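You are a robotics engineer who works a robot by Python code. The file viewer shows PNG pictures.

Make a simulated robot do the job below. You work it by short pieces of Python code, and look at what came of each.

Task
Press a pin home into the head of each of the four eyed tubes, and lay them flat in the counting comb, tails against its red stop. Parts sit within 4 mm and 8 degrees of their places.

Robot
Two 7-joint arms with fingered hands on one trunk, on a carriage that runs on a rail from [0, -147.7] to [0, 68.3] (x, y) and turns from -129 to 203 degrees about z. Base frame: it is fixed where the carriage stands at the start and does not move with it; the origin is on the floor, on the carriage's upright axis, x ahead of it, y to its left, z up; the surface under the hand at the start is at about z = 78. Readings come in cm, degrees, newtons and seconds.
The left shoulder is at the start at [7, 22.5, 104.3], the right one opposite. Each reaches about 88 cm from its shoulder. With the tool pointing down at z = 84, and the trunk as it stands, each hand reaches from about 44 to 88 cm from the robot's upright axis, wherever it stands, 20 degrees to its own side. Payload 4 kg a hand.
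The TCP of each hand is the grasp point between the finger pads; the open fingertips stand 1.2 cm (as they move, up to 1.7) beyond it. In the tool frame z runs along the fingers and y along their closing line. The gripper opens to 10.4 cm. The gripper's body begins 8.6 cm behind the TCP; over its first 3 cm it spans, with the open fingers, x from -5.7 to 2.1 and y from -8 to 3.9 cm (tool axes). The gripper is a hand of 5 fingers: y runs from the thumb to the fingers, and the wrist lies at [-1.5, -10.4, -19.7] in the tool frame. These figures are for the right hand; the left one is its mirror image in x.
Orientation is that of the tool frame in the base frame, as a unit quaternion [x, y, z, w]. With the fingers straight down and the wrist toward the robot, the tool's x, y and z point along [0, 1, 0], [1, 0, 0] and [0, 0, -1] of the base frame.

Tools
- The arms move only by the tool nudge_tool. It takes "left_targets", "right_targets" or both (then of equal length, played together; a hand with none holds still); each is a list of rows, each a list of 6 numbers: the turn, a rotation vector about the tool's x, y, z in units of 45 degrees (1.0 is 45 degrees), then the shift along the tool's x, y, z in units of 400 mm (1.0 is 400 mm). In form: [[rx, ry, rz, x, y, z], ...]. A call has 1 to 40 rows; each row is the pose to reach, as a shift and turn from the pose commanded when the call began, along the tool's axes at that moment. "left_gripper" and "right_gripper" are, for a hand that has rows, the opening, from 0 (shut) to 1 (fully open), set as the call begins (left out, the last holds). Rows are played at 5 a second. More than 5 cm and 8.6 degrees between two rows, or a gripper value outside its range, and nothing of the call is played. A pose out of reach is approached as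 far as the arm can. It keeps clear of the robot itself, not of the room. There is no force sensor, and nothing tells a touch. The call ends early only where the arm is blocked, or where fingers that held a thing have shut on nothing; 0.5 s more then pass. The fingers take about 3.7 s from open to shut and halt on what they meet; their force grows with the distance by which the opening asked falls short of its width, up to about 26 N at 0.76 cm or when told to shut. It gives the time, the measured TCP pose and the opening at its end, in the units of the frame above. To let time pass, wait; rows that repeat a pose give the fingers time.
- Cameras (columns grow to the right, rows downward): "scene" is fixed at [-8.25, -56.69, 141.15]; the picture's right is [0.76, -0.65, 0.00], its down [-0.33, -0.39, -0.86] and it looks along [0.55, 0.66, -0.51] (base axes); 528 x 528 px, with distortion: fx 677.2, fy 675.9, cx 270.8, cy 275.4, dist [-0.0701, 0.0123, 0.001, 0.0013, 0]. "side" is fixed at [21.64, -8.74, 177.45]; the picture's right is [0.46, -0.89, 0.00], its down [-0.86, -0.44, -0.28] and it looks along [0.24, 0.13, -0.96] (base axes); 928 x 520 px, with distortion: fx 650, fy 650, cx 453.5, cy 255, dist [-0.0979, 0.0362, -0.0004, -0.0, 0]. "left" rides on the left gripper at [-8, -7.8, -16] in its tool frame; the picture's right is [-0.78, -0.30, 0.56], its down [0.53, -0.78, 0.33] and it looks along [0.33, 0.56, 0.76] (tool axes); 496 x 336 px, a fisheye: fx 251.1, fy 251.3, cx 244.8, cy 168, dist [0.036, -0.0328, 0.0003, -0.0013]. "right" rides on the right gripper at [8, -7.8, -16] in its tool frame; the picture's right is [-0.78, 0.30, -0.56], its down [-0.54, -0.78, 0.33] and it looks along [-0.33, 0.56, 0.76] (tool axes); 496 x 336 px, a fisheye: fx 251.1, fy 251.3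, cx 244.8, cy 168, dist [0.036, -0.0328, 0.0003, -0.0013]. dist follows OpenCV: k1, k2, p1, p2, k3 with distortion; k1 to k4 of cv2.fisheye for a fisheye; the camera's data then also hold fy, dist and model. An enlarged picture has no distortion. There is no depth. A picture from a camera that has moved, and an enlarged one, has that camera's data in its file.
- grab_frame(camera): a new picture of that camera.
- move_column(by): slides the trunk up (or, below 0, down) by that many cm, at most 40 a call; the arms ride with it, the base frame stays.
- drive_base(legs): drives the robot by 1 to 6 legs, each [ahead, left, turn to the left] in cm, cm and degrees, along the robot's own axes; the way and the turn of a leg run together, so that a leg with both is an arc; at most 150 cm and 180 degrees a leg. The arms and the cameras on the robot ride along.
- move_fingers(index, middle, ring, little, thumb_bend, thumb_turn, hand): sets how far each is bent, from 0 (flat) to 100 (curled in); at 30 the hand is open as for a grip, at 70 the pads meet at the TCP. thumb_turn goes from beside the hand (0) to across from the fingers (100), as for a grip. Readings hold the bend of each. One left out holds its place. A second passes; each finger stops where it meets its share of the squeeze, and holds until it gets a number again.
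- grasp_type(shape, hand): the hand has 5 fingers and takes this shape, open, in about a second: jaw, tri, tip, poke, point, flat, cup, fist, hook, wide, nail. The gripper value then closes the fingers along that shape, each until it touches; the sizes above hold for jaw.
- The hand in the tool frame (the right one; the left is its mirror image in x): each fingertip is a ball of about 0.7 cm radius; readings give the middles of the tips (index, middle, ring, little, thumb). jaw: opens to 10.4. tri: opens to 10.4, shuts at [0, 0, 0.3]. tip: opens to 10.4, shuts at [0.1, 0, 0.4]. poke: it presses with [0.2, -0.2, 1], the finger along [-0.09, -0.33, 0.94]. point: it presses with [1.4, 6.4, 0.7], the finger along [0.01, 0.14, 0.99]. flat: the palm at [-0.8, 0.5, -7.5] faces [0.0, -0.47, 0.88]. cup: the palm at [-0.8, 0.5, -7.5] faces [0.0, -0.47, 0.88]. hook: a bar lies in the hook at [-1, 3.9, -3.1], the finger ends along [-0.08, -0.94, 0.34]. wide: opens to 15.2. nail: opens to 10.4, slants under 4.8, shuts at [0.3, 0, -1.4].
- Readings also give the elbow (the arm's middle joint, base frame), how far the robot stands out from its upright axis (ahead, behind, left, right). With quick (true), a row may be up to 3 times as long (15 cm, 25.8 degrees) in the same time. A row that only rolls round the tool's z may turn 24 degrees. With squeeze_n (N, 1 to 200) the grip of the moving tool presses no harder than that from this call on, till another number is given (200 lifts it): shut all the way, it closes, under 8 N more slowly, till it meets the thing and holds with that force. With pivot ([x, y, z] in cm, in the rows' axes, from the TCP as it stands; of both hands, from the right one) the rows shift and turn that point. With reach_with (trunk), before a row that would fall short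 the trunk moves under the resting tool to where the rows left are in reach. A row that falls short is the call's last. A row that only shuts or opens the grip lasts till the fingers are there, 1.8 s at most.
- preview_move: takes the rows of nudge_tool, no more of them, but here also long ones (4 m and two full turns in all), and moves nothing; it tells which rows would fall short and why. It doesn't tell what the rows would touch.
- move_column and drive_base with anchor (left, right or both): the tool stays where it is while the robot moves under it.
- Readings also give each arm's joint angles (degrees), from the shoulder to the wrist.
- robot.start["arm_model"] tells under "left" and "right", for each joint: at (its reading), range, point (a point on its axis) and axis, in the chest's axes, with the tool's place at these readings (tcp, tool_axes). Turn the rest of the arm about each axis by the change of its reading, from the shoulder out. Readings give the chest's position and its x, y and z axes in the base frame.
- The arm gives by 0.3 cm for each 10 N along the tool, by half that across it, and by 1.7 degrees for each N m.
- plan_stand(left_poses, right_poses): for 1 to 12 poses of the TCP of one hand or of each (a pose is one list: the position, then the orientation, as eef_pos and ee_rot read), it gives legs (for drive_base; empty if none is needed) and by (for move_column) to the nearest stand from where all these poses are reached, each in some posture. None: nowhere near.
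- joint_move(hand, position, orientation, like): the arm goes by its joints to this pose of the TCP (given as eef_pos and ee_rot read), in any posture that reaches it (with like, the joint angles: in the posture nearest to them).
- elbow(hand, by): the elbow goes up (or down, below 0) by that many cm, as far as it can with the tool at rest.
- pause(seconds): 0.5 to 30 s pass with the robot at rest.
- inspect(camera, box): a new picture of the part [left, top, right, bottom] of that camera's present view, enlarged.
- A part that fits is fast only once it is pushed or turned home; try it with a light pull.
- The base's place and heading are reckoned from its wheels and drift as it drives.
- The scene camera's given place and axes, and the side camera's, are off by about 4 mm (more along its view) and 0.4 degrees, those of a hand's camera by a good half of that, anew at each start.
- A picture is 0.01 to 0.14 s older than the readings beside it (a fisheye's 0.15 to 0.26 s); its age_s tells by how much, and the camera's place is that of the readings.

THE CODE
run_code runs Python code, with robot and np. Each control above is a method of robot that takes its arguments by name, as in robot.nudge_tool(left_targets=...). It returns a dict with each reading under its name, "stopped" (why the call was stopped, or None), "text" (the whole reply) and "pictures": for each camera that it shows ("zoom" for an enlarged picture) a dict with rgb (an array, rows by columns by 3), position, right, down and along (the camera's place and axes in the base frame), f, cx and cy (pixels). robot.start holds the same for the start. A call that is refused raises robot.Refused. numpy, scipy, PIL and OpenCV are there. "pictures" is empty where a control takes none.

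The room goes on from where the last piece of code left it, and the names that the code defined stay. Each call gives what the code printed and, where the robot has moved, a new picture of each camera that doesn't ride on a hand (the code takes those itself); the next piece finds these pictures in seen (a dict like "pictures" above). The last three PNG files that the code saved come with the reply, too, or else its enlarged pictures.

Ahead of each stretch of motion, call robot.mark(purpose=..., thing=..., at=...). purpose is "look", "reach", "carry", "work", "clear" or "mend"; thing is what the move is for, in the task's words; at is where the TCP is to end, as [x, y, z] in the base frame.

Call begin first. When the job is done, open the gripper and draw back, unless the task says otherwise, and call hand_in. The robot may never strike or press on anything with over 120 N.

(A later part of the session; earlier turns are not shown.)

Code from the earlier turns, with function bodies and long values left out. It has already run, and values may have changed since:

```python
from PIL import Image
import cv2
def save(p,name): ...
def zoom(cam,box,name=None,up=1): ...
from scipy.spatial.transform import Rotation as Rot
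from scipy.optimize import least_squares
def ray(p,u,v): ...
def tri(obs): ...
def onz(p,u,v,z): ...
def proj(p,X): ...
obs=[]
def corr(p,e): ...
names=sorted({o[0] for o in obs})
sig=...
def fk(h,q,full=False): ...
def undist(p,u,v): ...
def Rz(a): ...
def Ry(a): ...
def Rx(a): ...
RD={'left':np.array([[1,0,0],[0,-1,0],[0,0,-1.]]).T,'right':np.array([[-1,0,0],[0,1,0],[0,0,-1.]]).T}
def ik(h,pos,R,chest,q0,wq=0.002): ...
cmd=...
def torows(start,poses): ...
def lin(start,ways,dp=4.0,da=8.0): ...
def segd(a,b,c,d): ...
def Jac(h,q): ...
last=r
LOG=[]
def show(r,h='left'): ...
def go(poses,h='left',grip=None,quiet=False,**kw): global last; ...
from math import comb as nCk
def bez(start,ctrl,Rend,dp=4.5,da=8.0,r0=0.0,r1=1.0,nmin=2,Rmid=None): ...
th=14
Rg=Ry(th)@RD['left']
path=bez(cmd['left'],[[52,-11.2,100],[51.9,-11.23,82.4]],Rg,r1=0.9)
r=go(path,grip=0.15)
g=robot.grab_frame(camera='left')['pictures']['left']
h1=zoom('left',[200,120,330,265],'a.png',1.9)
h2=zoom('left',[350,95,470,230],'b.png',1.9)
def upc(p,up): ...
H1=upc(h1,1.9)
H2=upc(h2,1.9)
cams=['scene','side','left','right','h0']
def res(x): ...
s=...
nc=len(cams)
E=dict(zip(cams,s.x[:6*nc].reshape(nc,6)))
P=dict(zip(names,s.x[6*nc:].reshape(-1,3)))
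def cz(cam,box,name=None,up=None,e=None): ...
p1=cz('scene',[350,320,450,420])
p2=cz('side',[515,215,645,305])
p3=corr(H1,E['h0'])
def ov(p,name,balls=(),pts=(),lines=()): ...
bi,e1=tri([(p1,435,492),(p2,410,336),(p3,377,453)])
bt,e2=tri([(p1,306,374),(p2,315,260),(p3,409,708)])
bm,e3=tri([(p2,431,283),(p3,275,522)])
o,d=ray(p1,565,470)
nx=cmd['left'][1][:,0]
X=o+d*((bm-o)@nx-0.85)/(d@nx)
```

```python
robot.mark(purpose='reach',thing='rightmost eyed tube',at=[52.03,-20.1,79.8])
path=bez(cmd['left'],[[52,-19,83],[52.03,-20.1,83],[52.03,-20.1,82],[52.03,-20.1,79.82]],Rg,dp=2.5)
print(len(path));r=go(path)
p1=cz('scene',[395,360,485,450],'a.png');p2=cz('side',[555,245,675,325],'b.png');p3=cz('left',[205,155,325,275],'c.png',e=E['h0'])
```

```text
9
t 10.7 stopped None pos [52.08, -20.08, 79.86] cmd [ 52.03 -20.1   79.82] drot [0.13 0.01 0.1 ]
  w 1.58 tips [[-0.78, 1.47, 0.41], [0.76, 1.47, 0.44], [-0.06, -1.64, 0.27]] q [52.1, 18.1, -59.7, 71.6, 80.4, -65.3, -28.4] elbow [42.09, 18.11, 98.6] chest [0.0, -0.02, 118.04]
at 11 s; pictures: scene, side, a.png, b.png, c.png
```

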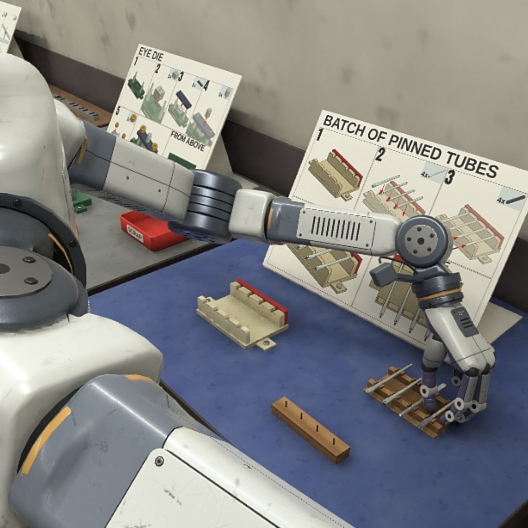

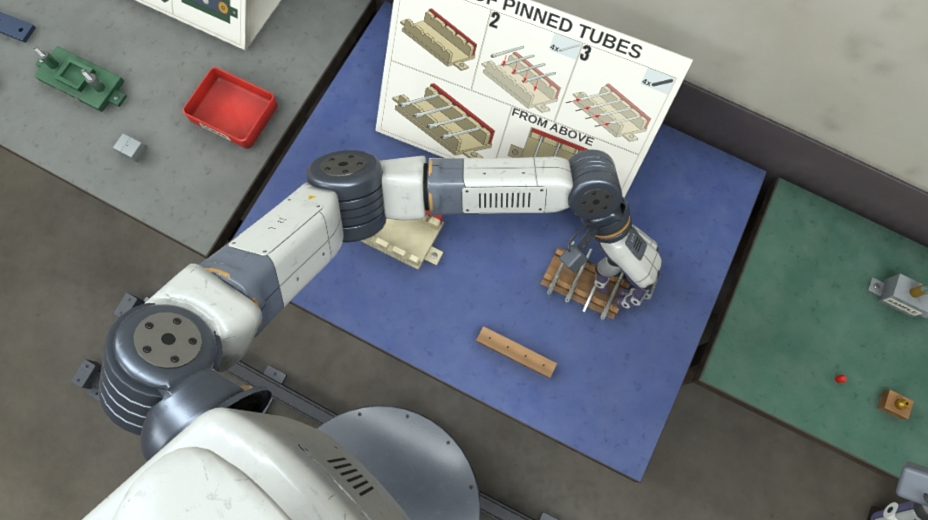

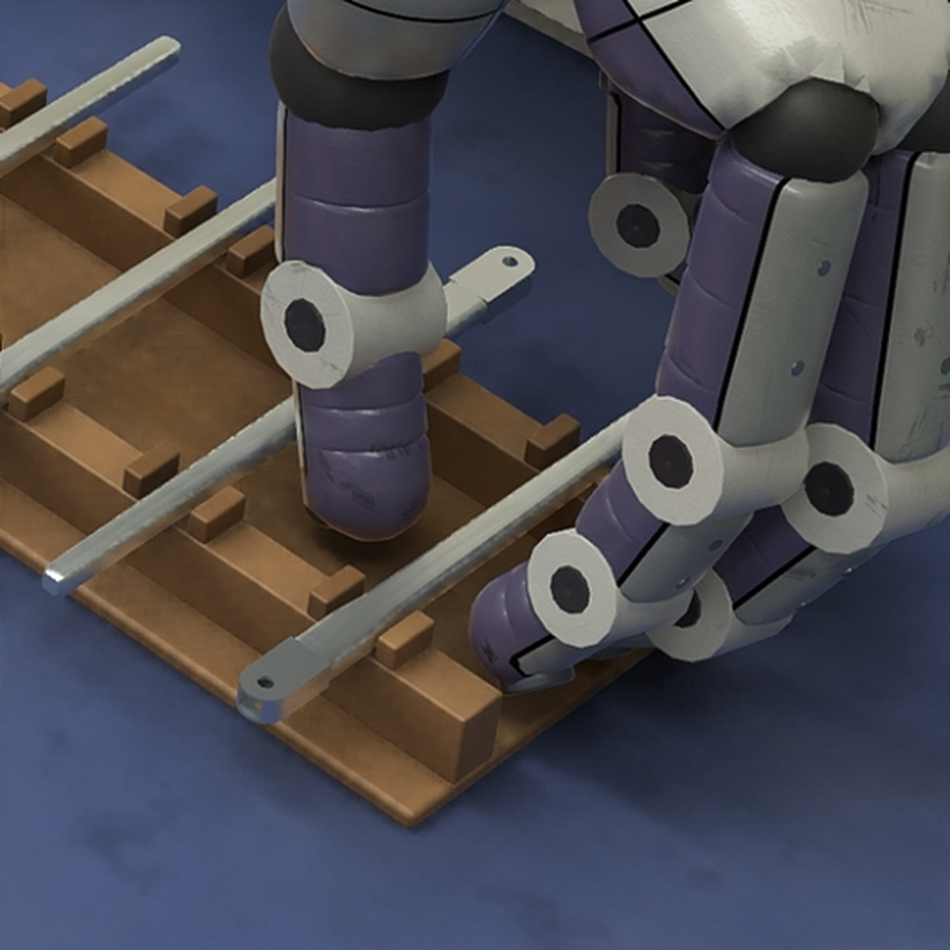

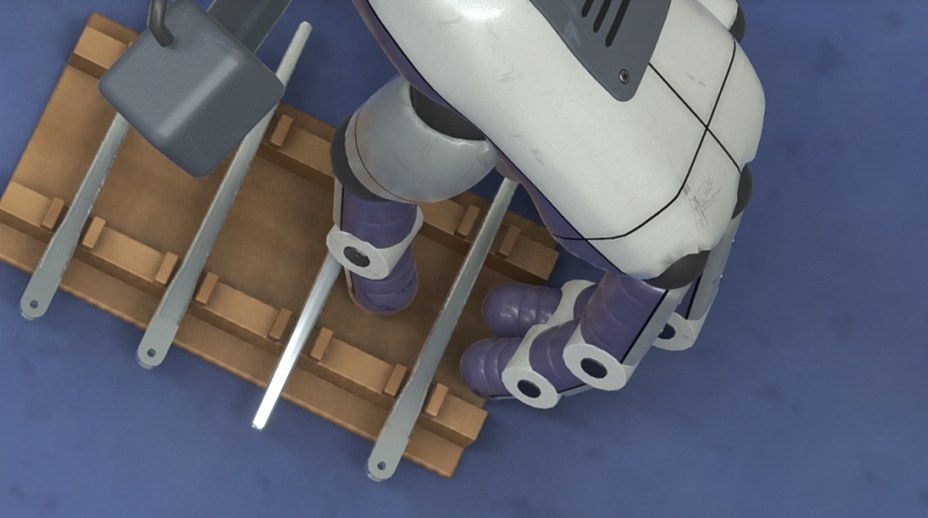

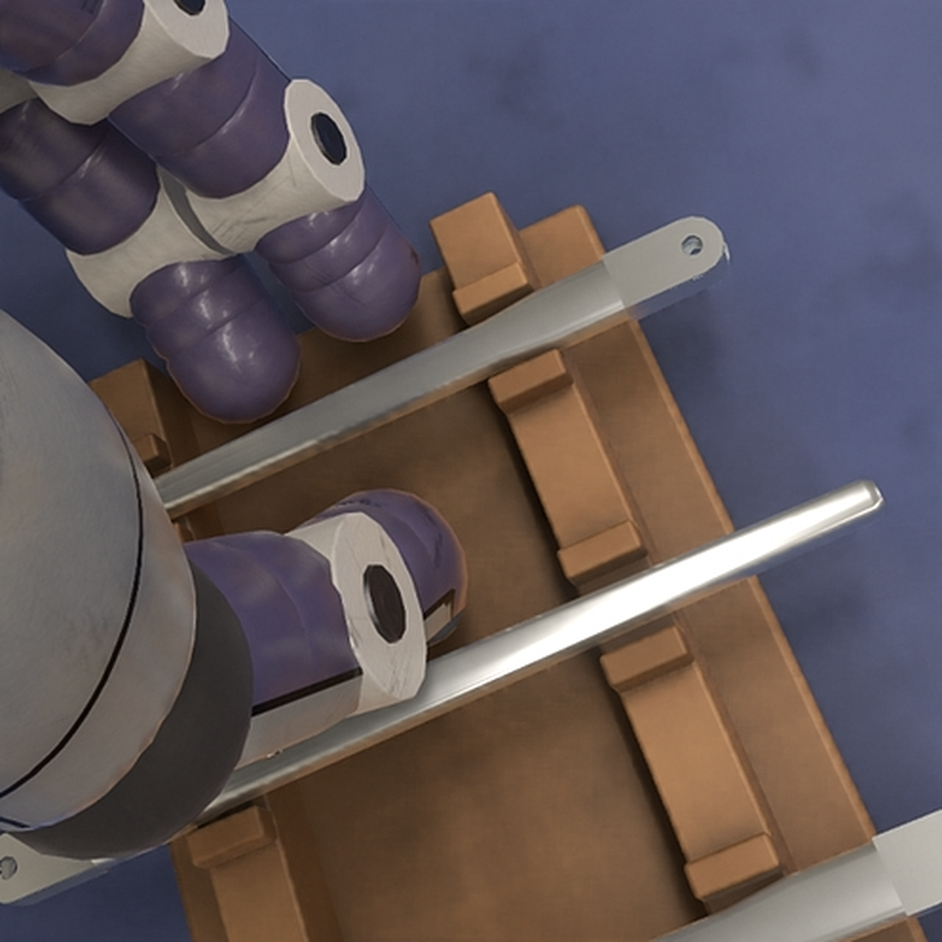

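```python
for n,o in [('iDIP',[(p1,569,589),(p2,529,389)]),('iPIP',[(p1,671,462),(p2,594,368)]),('tIP',[(p1,305,324),(p2,357,257)])]:
    X,e=tri(o);print(n,X,e,cmd['left'][1].T@(X-cmd['left'][0]))
    if n=='iDIP': dz_=X[2]-(83.944-2.58)
print(dz_)
if abs(dz_)<0.1:
    r=go([tuple(cmd['left'])],grip=0.0)
    p1=cz('scene',[395,360,485,450],'a.png');p2=cz('side',[555,245,675,325],'b.png');p3=cz('left',[205,155,325,275],'c.png',e=E['h0'])
```

```text
iDIP [ 50.569 -22.412  81.3  ] [0.007, 0.007] [-1.776  2.312 -1.083]
iPIP [ 50.986 -23.209  83.664] [0.007, 0.007] [-1.943  3.109 -3.477]
tIP [ 51.514 -17.497  81.765] [0.006, 0.006] [-0.971 -2.603 -1.762]
-0.06361147236079034
t 12.2 stopped None pos [52.08, -20.05, 79.82] cmd [ 52.03 -20.1   79.82] drot [0.03 0.01 0.23]
  w 0.0 tips [[-0.92, 0.48, 0.35], [0.8, 0.11, 0.14], [-0.18, 0.11, 0.0]] q [52.1, 18.1, -59.7, 71.5, 80.4, -65.3, -28.4] elbow [42.09, 18.11, 98.6] chest [0.01, -0.02, 118.04]
at 12 s; pictures: scene, side, a.png, b.png, c.png
```

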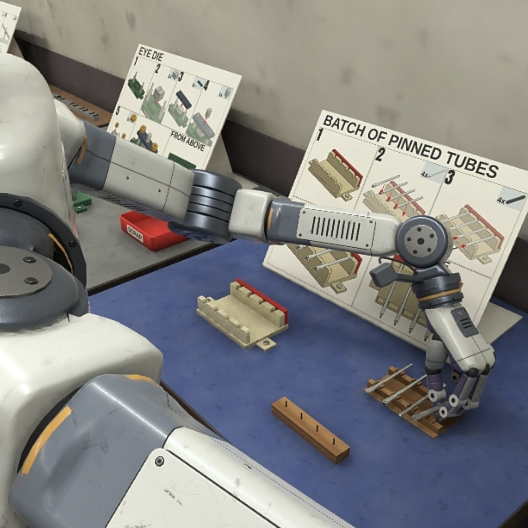

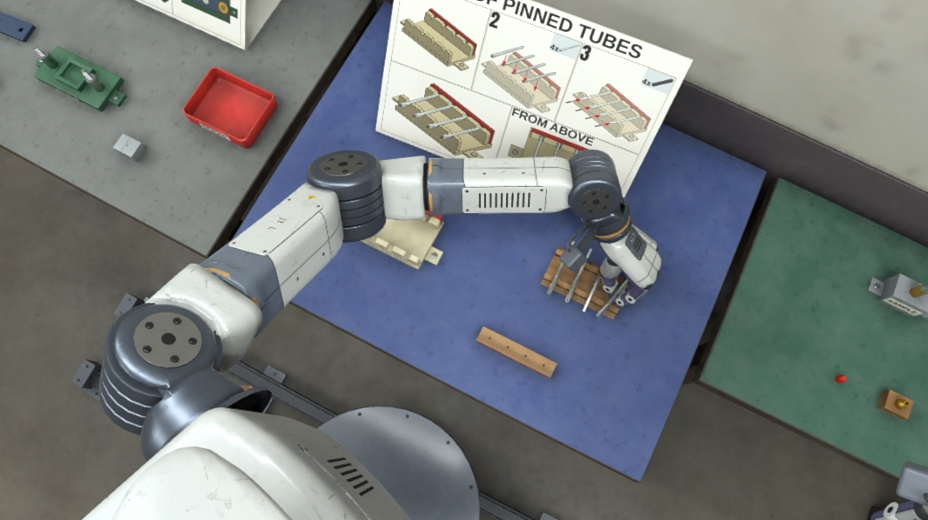

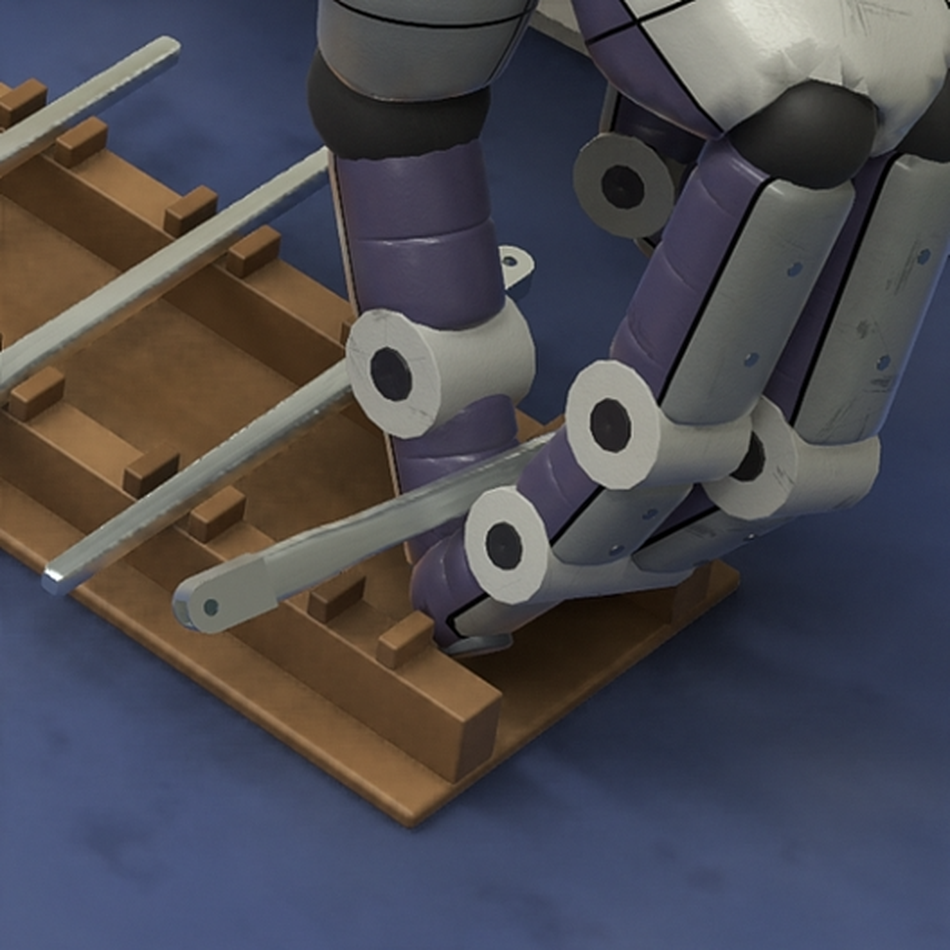

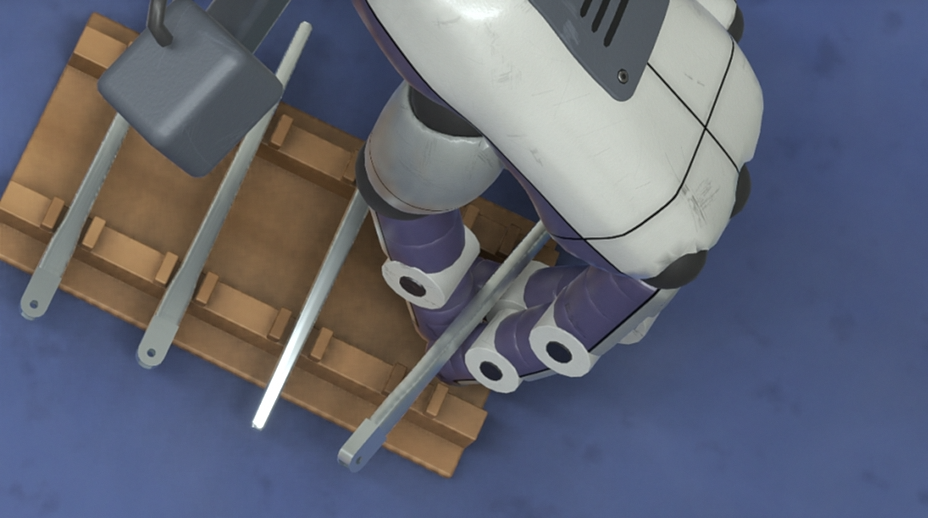

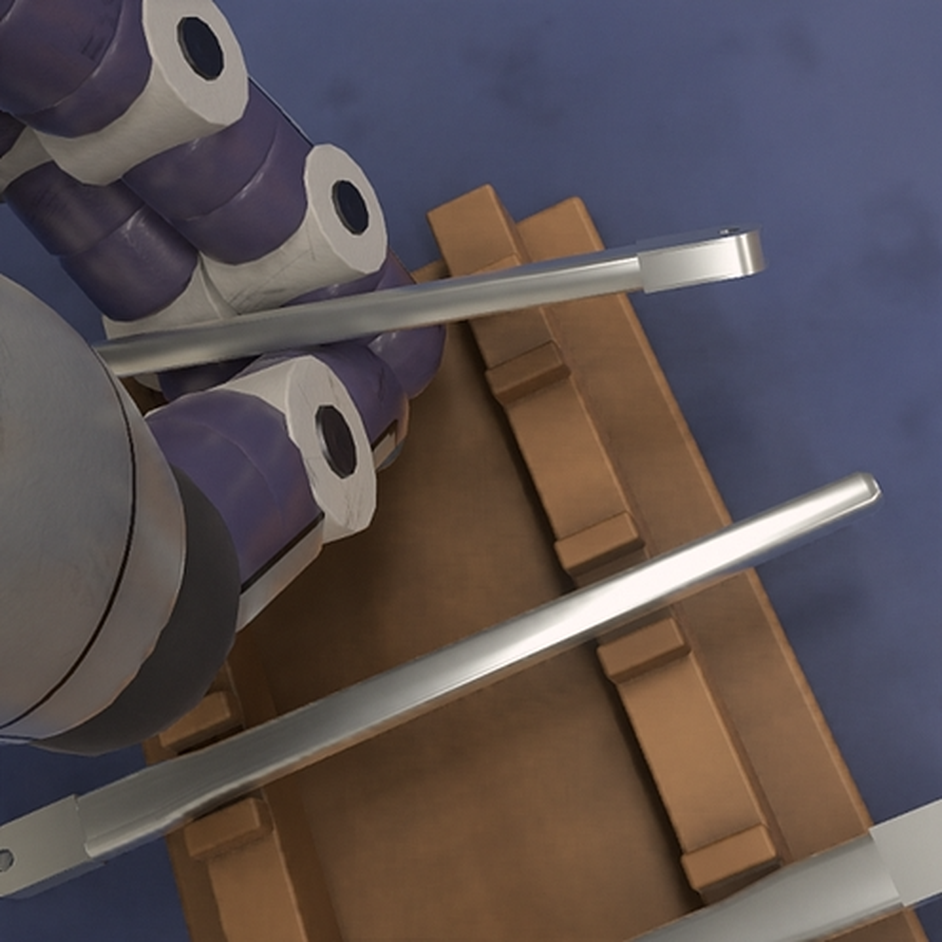

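```python
r=robot.grab_frame(camera='left');print(r['text'][:600])
p1=cz('scene',[405,400,440,430],'a.png');p2=cz('side',[585,295,625,325],'b.png');p3=cz('left',[275,170,320,205],'c.png',e=E['h0'])
```

```text
taken
at 12 s; pictures: a.png, b.png, c.png
```

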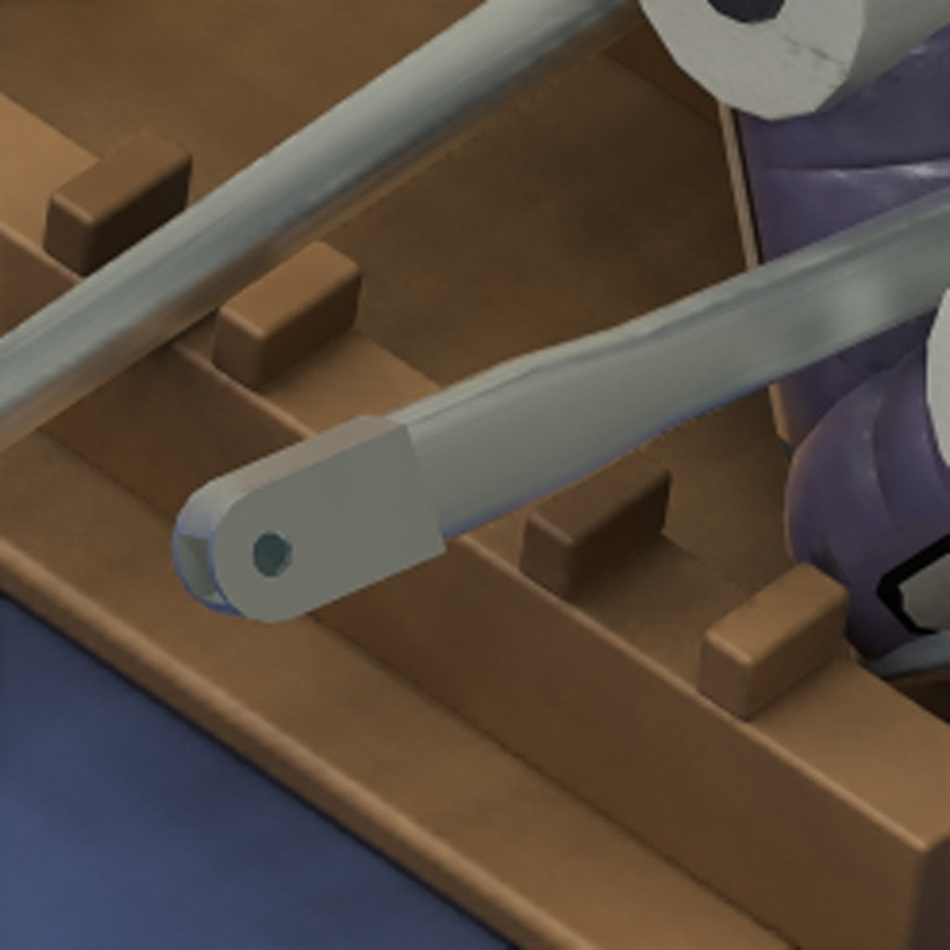

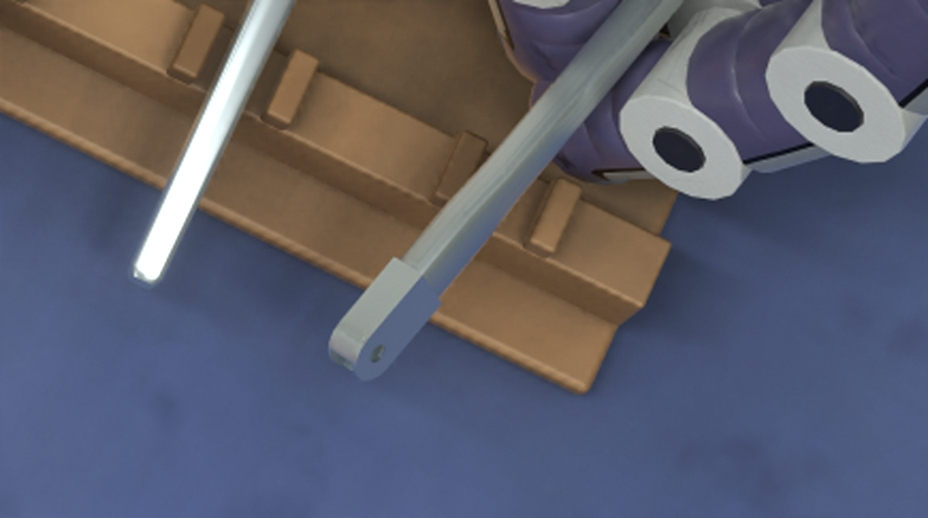

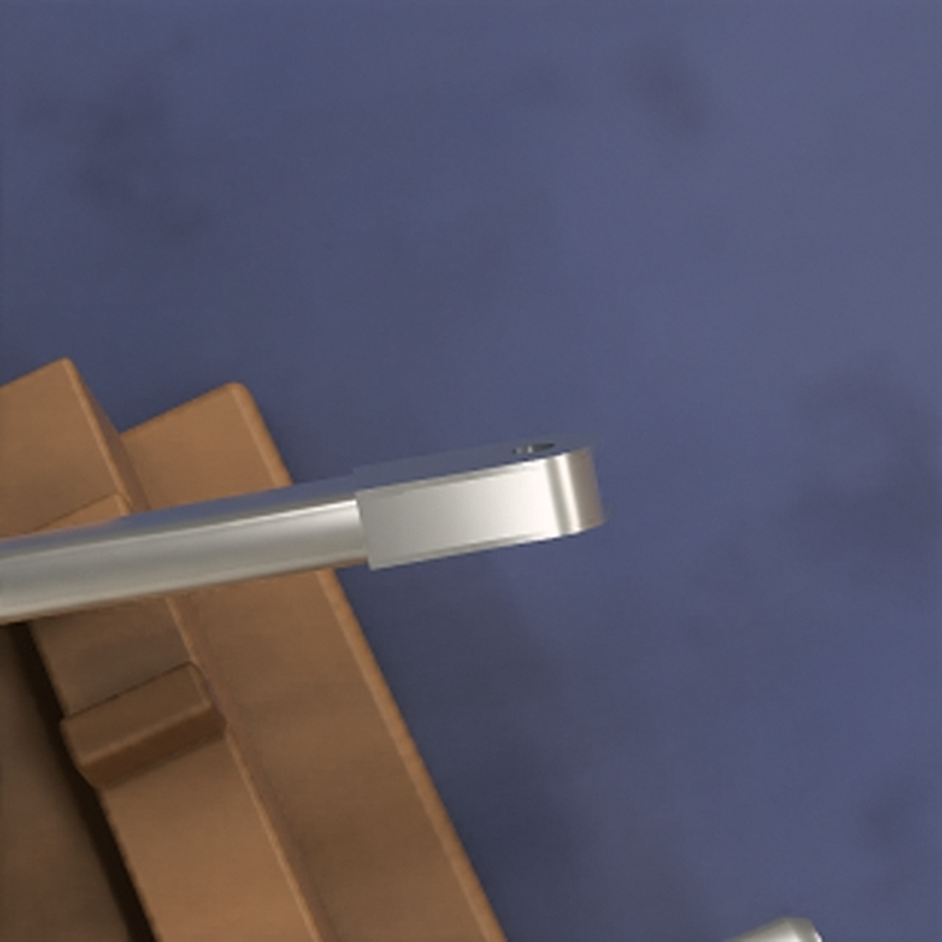

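```python
eye,e=tri([(p1,271,554),(p2,378,352),(p3,534,448)]);print(eye,e)
ca,e=tri([(p1,408,427),(p2,421,274),(p3,358,494)]);print(ca,e)
cb,e=tri([(p1,446,549),(p2,440,305),(p3,353,468)]);print(cb,e)
cc_,e=tri([(p1,366,414),(p2,394,258),(p3,371,570)]);print(cc_,e)
print('width',ca-cb,np.linalg.norm(ca-cb),'thick',ca-cc_,np.linalg.norm(ca-cc_),'axis',(ca+cb)/2-eye)
q1=cz('scene',[395,360,485,450]);q2=cz('side',[555,245,675,325]);q3=cz('left',[205,155,325,275],e=E['h0'])
def plane(p,a,b):
    o,d1=ray(p,*a);_,d2=ray(p,*b);n=np.cross(d1,d2);n/=np.linalg.norm(n);return n,n@o
pl=[plane(q1,(270,575),(540,452)),plane(q2,(378,427),(540,232)),plane(q3,(640,274),(115,359))]
N=np.array([a for a,b in pl]);d=np.array([b for a,b in pl])
for x in(47.5,49.8,52,54.2,57):
    yz=np.linalg.lstsq(N[:,1:],d-N[:,0]*x,rcond=None)[0];print(x,yz,N@np.r_[x,yz]-d)
print(last['text'])
```

```text
[ 47.282 -19.598  81.001] [0.043, 0.03, 0.056]
[ 48.151 -19.638  81.313] [0.02, 0.036, 0.039]
[ 48.098 -19.998  80.818] [0.028, 0.038, 0.06]
[ 48.244 -19.338  81.123] [0.018, 0.03, 0.042]
width [0.053 0.36  0.495] 0.6147675169613624 thick [-0.093 -0.299  0.191] 0.36681136779933005 axis [ 0.843 -0.22   0.064]
47.5 [-19.472  80.878] [ 0.003 -0.007  0.005]
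49.8 [-20.061  81.122] [-0.002  0.006 -0.004]
52 [-20.623  81.355] [-0.007  0.018 -0.013]
54.2 [-21.186  81.589] [-0.012  0.03  -0.022]
57 [-21.902  81.885] [-0.019  0.046 -0.034]
t: 12.2
left_eef_pos: [52.08, -20.05, 79.82]
left_ee_rot: [0.993, 0.002, -0.122, 0.0]
left_width: 0.0
left_shape: tri
left_bend: [70.0, 72.0, 99.0, 100.0, 73.0, 100.0]
left_fingertips: [[-0.92, 0.48, 0.35], [0.8, 0.11, 0.14], [2.56, -0.74, -6.06], [3.61, -0.75, -6.71], [-0.18, 0.11, 0.0]]
left_joint angles: [52.1, 18.1, -59.7, 71.5, 80.4, -65.3, -28.4]
left_elbow: [42.09, 18.11, 98.6]
right_eef_pos: [37.9, -49.0, 115.91]
right_ee_rot: [0.818, 0.575, 0.0, 0.0]
right_width: 10.39
right_shape: jaw
right_bend: [30.0, 30.0, 30.0, 30.0, 30.0, 97.0]
right_fingertips: [[0.57, 5.8, 0.36], [-1.13, 6.01, 0.44], [-2.79, 5.96, -0.01], [-4.32, 5.74, -1.86], [0.01, -5.92, 0.2]]
right_joint angles: [74.2, 60.7, -35.9, 110.5, -110.1, 102.3, -144.1]
right_elbow: [5.5, -56.8, 114.67]
left joints allow a turn about the tool's z of: [50.0, -170.0]
trunk travel left (down, up): [-67.5, 26.5]
robot x, y, heading: [0.3, 0.21, -19.9]
stands out: [69.6, 42.6, 89.2, 163.9]
chest position: [0.01, -0.02, 118.04]
chest axes: [[0.9404, -0.3401, 0.0], [0.3401, 0.9404, 0.0], [0.0, 0.0, 1.0]]
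at 12 s; pictures: 061_zoom.png, 062_zoom.png, 063_zoom.png
```

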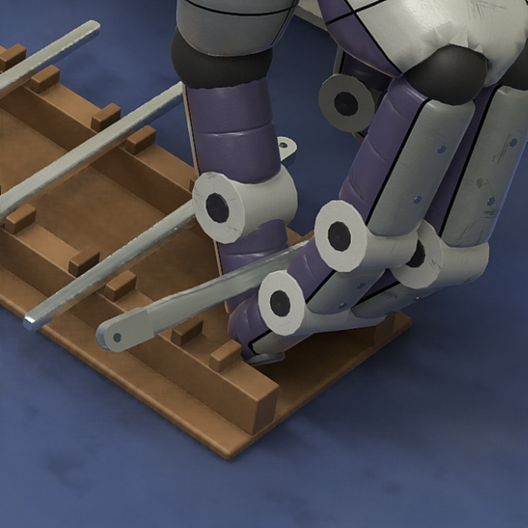

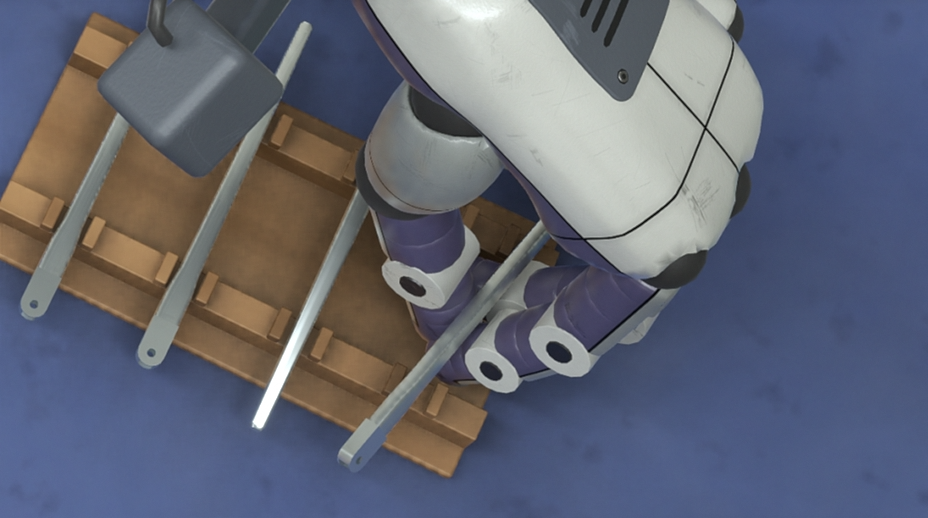

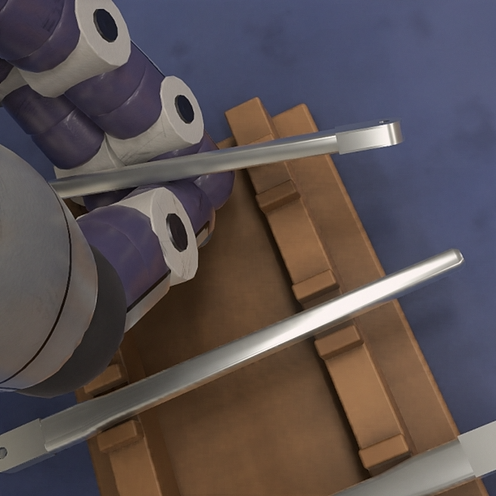

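```python
p0,R0=cmd['left']
J={}
for n,o in [('iDIP',[(q1,503,546),(q2,491,370)]),('iPIP',[(q1,610,425),(q2,559,351)]),('tIP',[(q1,390,373),(q2,412,285)])]:
    X,e=tri(o);J[n]=R0.T@(X-p0);print(n,X,e,J[n])
A=R0.T@(np.array([49.8,-20.061,81.122])-p0);B=R0.T@(np.array([54.2,-21.186,81.589])-p0)
for x in(-0.95,-0.2,0.8): print(x,A+(B-A)*(x-A[0])/(B[0]-A[0]))
off=np.array([-0.08,0.02,-0.14])
print('thumb',segd(A,B,np.array([-0.18,0.11,0])+off,J['tIP']+[0.9,0,0]),'index',segd(A,B,np.array([-0.92,0.48,0.35])+off,J['iDIP']+[0.85,0,0]))
p3=cz('left',[215,185,265,230],'c.png',e=E['h0']);p2=cz('side',[595,268,645,303],'b.png')
p1=cz('left',[230,205,325,270],'a.png',e=E['h0'])
```

```text
iDIP [ 50.568 -21.428  81.316] [0.02, 0.02] [-1.78   1.328 -1.098]
iPIP [ 50.982 -22.332  83.661] [0.019, 0.019] [-1.946  2.232 -3.473]
tIP [ 51.424 -18.9    81.937] [0.009, 0.009] [-1.1   -1.2   -1.907]
-0.95 [-0.95   0.375 -1.282]
-0.2 [-0.2    0.578 -1.556]
0.8 [ 0.8    0.848 -1.921]
thumb 1.093595903625679 index 0.9032797864910923
at 12 s; pictures: c.png, b.png, a.png
```

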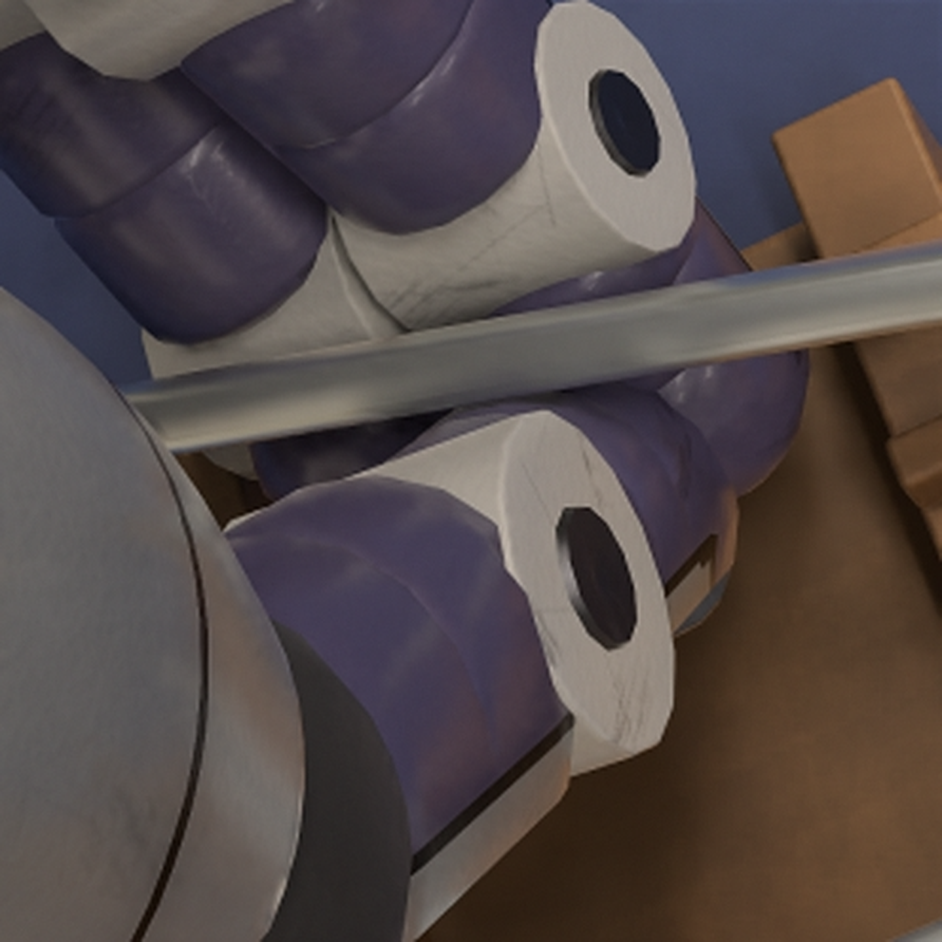

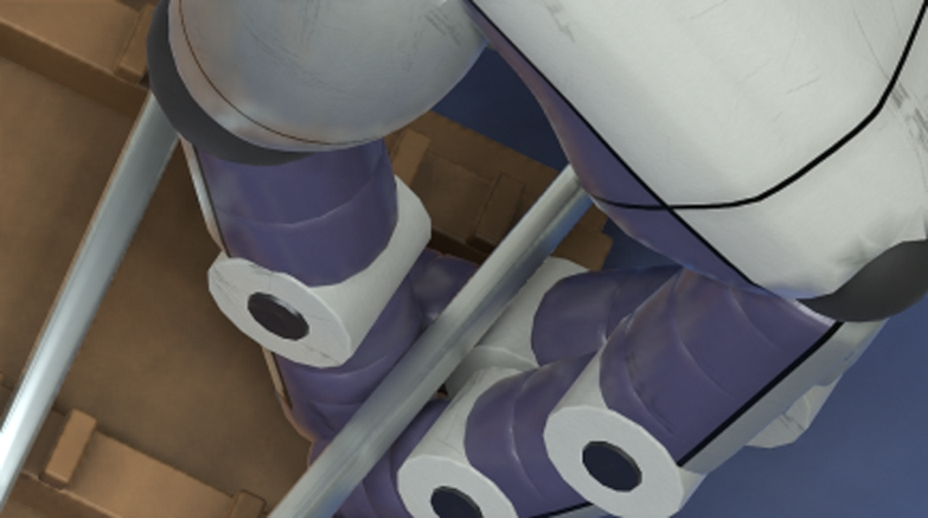

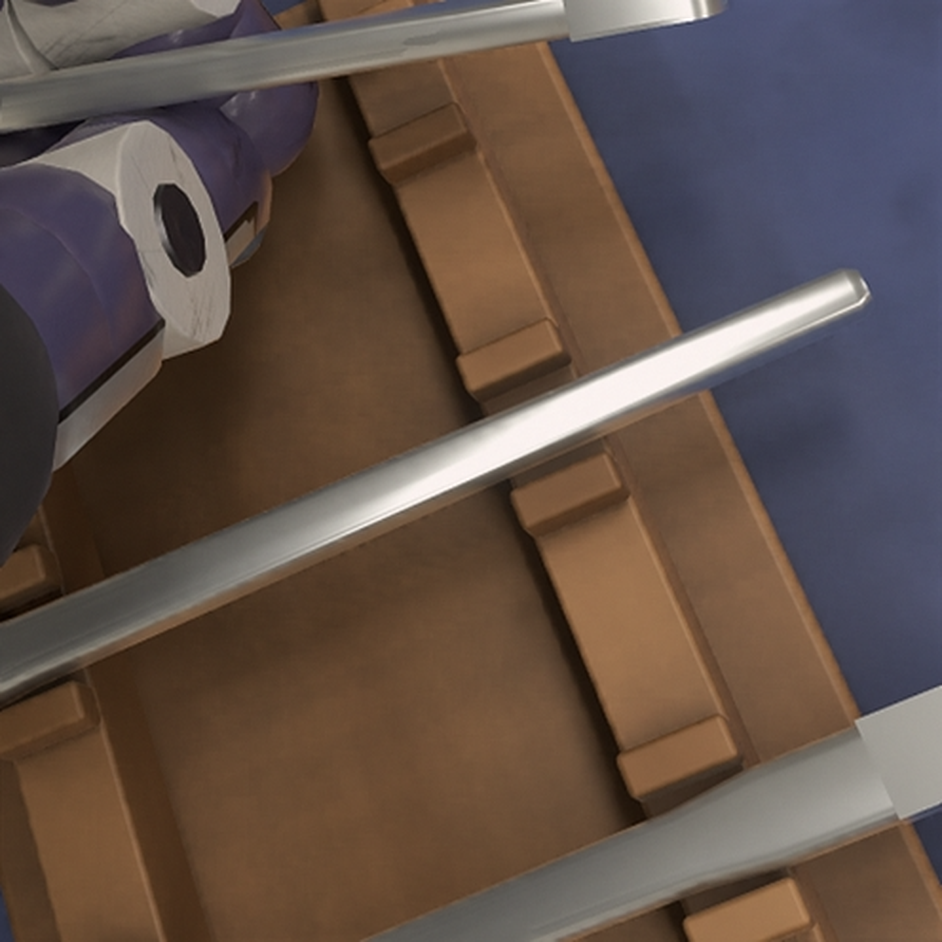

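```python
robot.mark(purpose='mend',thing='rightmost eyed tube',at=[52.03,-20.1,79.8])
r=go([tuple(cmd['left'])],grip=0.12)
p1=cz('scene',[395,360,485,450],'a.png');p2=cz('side',[555,245,675,325],'b.png');p3=cz('left',[205,155,325,275],'c.png',e=E['h0'])
```

```text
t 13.3 stopped None pos [52.09, -20.08, 79.86] cmd [ 52.03 -20.1   79.82] drot [0.01 0.01 0.11]
  w 1.35 tips [[-0.88, 1.27, 0.35], [0.86, 1.29, 0.44], [-0.05, -1.49, 0.25]] q [52.1, 18.1, -59.7, 71.6, 80.4, -65.3, -28.4] elbow [42.09, 18.11, 98.6] chest [0.01, -0.02, 118.04]
at 13 s; pictures: scene, side, a.png, b.png, c.png
```

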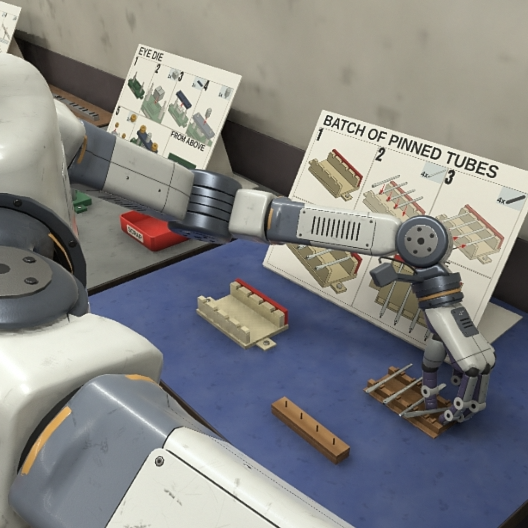

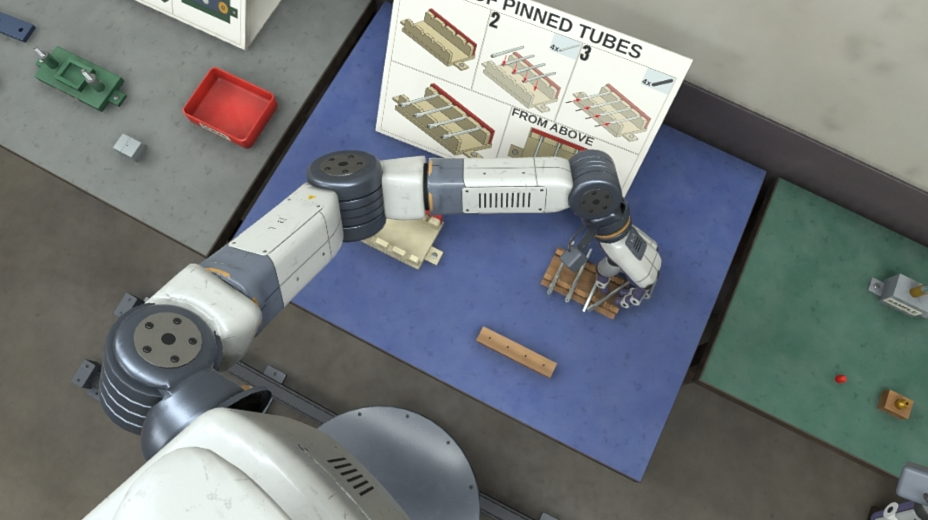

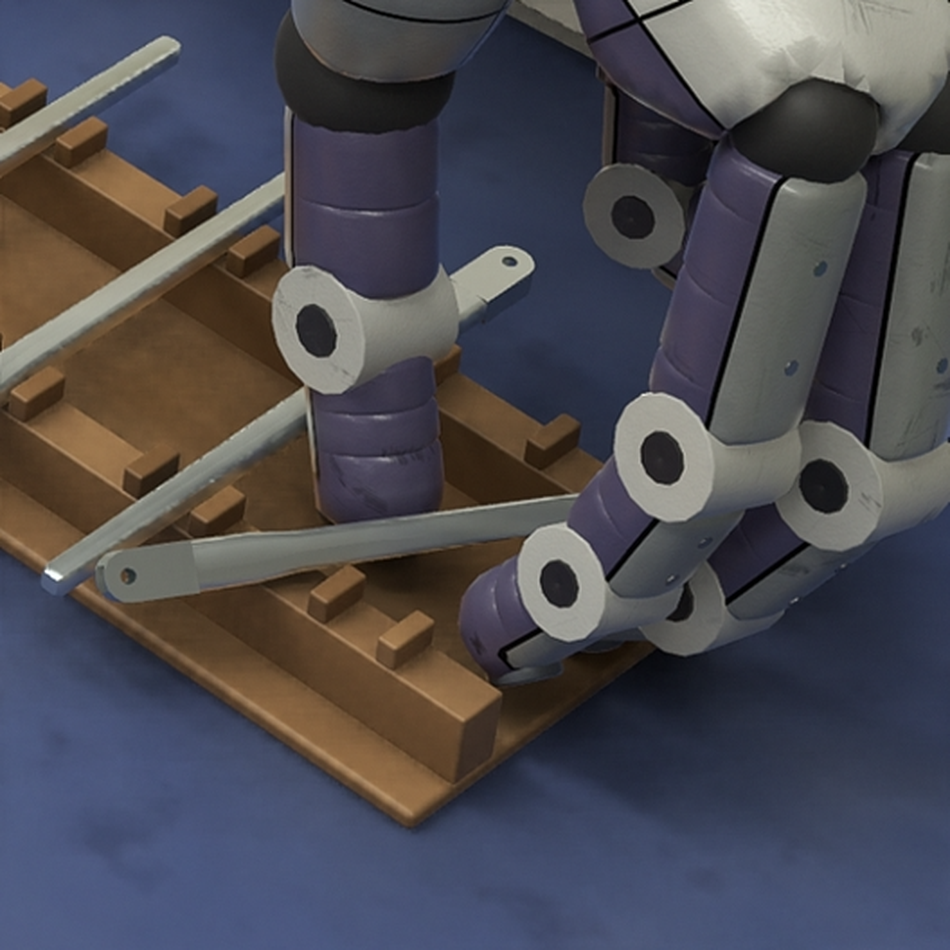

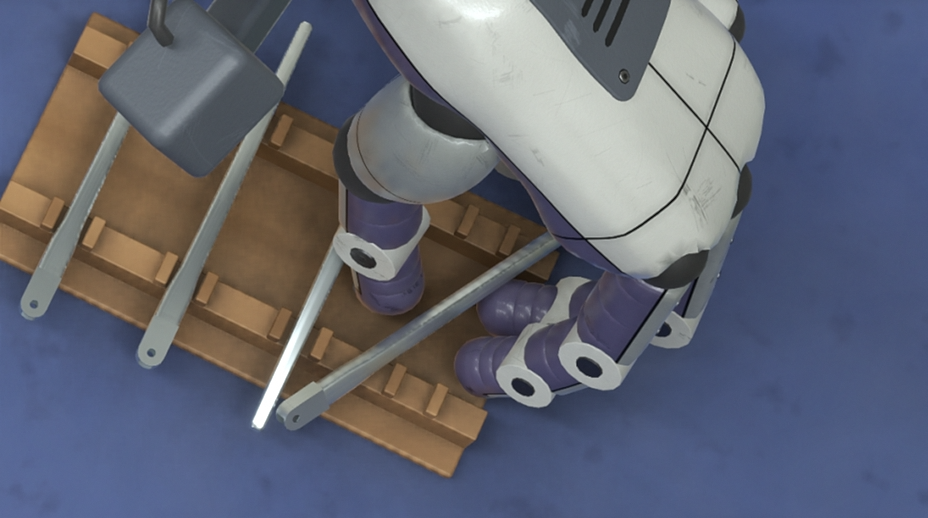

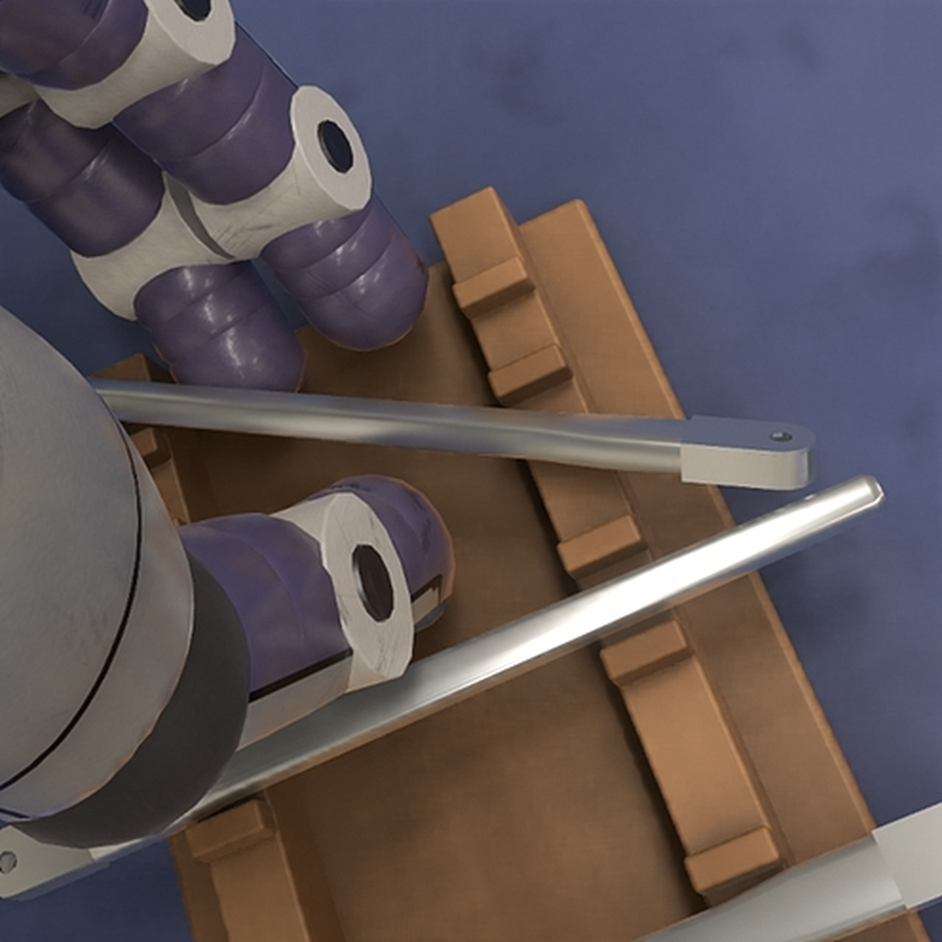

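```python
def axis_fit(pl,xs):
    N=np.array([a for a,b in pl]);d=np.array([b for a,b in pl]);out=[]
    for x in xs:
        yz=np.linalg.lstsq(N[:,1:],d-N[:,0]*x,rcond=None)[0];print(x,yz,N@np.r_[x,yz]-d);out.append(np.r_[x,yz])
    return out
T=axis_fit([plane(p1,(195,565),(565,512)),plane(p2,(322,393),(550,241)),plane(p3,(682,447),(115,402))],(47.5,49.8,52,52.7,54.2,56))
eye,e=tri([(p1,128,576),(p2,295,418),(p3,780,436)]);print(eye,e)
ca,e=tri([(p1,191,543),(p3,681,447)]);print(ca,e)
cb,e=tri([(p1,198,592),(p3,691,415)]);print(cb,e)
print(ca-cb)
for i,n in((0,'i'),(1,'m'),(4,'t')):
    b=p0+R0@(np.array(last['left_fingertips'][i])+off);print(n,b,segd(T[1],T[4],b,b))
a=cz('scene',[400,398,440,428],'a.png');b=cz('left',[265,190,320,235],'c.png',e=E['h0']);save(robot.grab_frame(camera='right')['pictures']['right'],'b.png')
```

```text
47.5 [-17.662  79.96 ] [-0.02   0.053 -0.041]
49.8 [-18.97   79.984] [-0.016  0.043 -0.033]
52 [-20.221  80.008] [-0.013  0.034 -0.026]
52.7 [-20.619  80.016] [-0.012  0.031 -0.024]
54.2 [-21.472  80.032] [-0.009  0.025 -0.019]
56 [-22.495  80.051] [-0.006  0.017 -0.013]
[ 47.746 -17.967  80.083] [0.019, 0.053, 0.042]
[ 48.607 -18.234  80.283] [0.004, 0.004]
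[ 48.389 -18.614  79.865] [0.019, 0.019]
[0.218 0.38  0.418]
i [ 51.048 -21.39   79.848] 1.4959081374671863
m [ 52.714 -21.41   79.34 ] 0.9625379114479603
t [ 51.877 -18.63   79.745] 1.346488698624941
at 13 s; pictures: a.png, c.png, b.png
```

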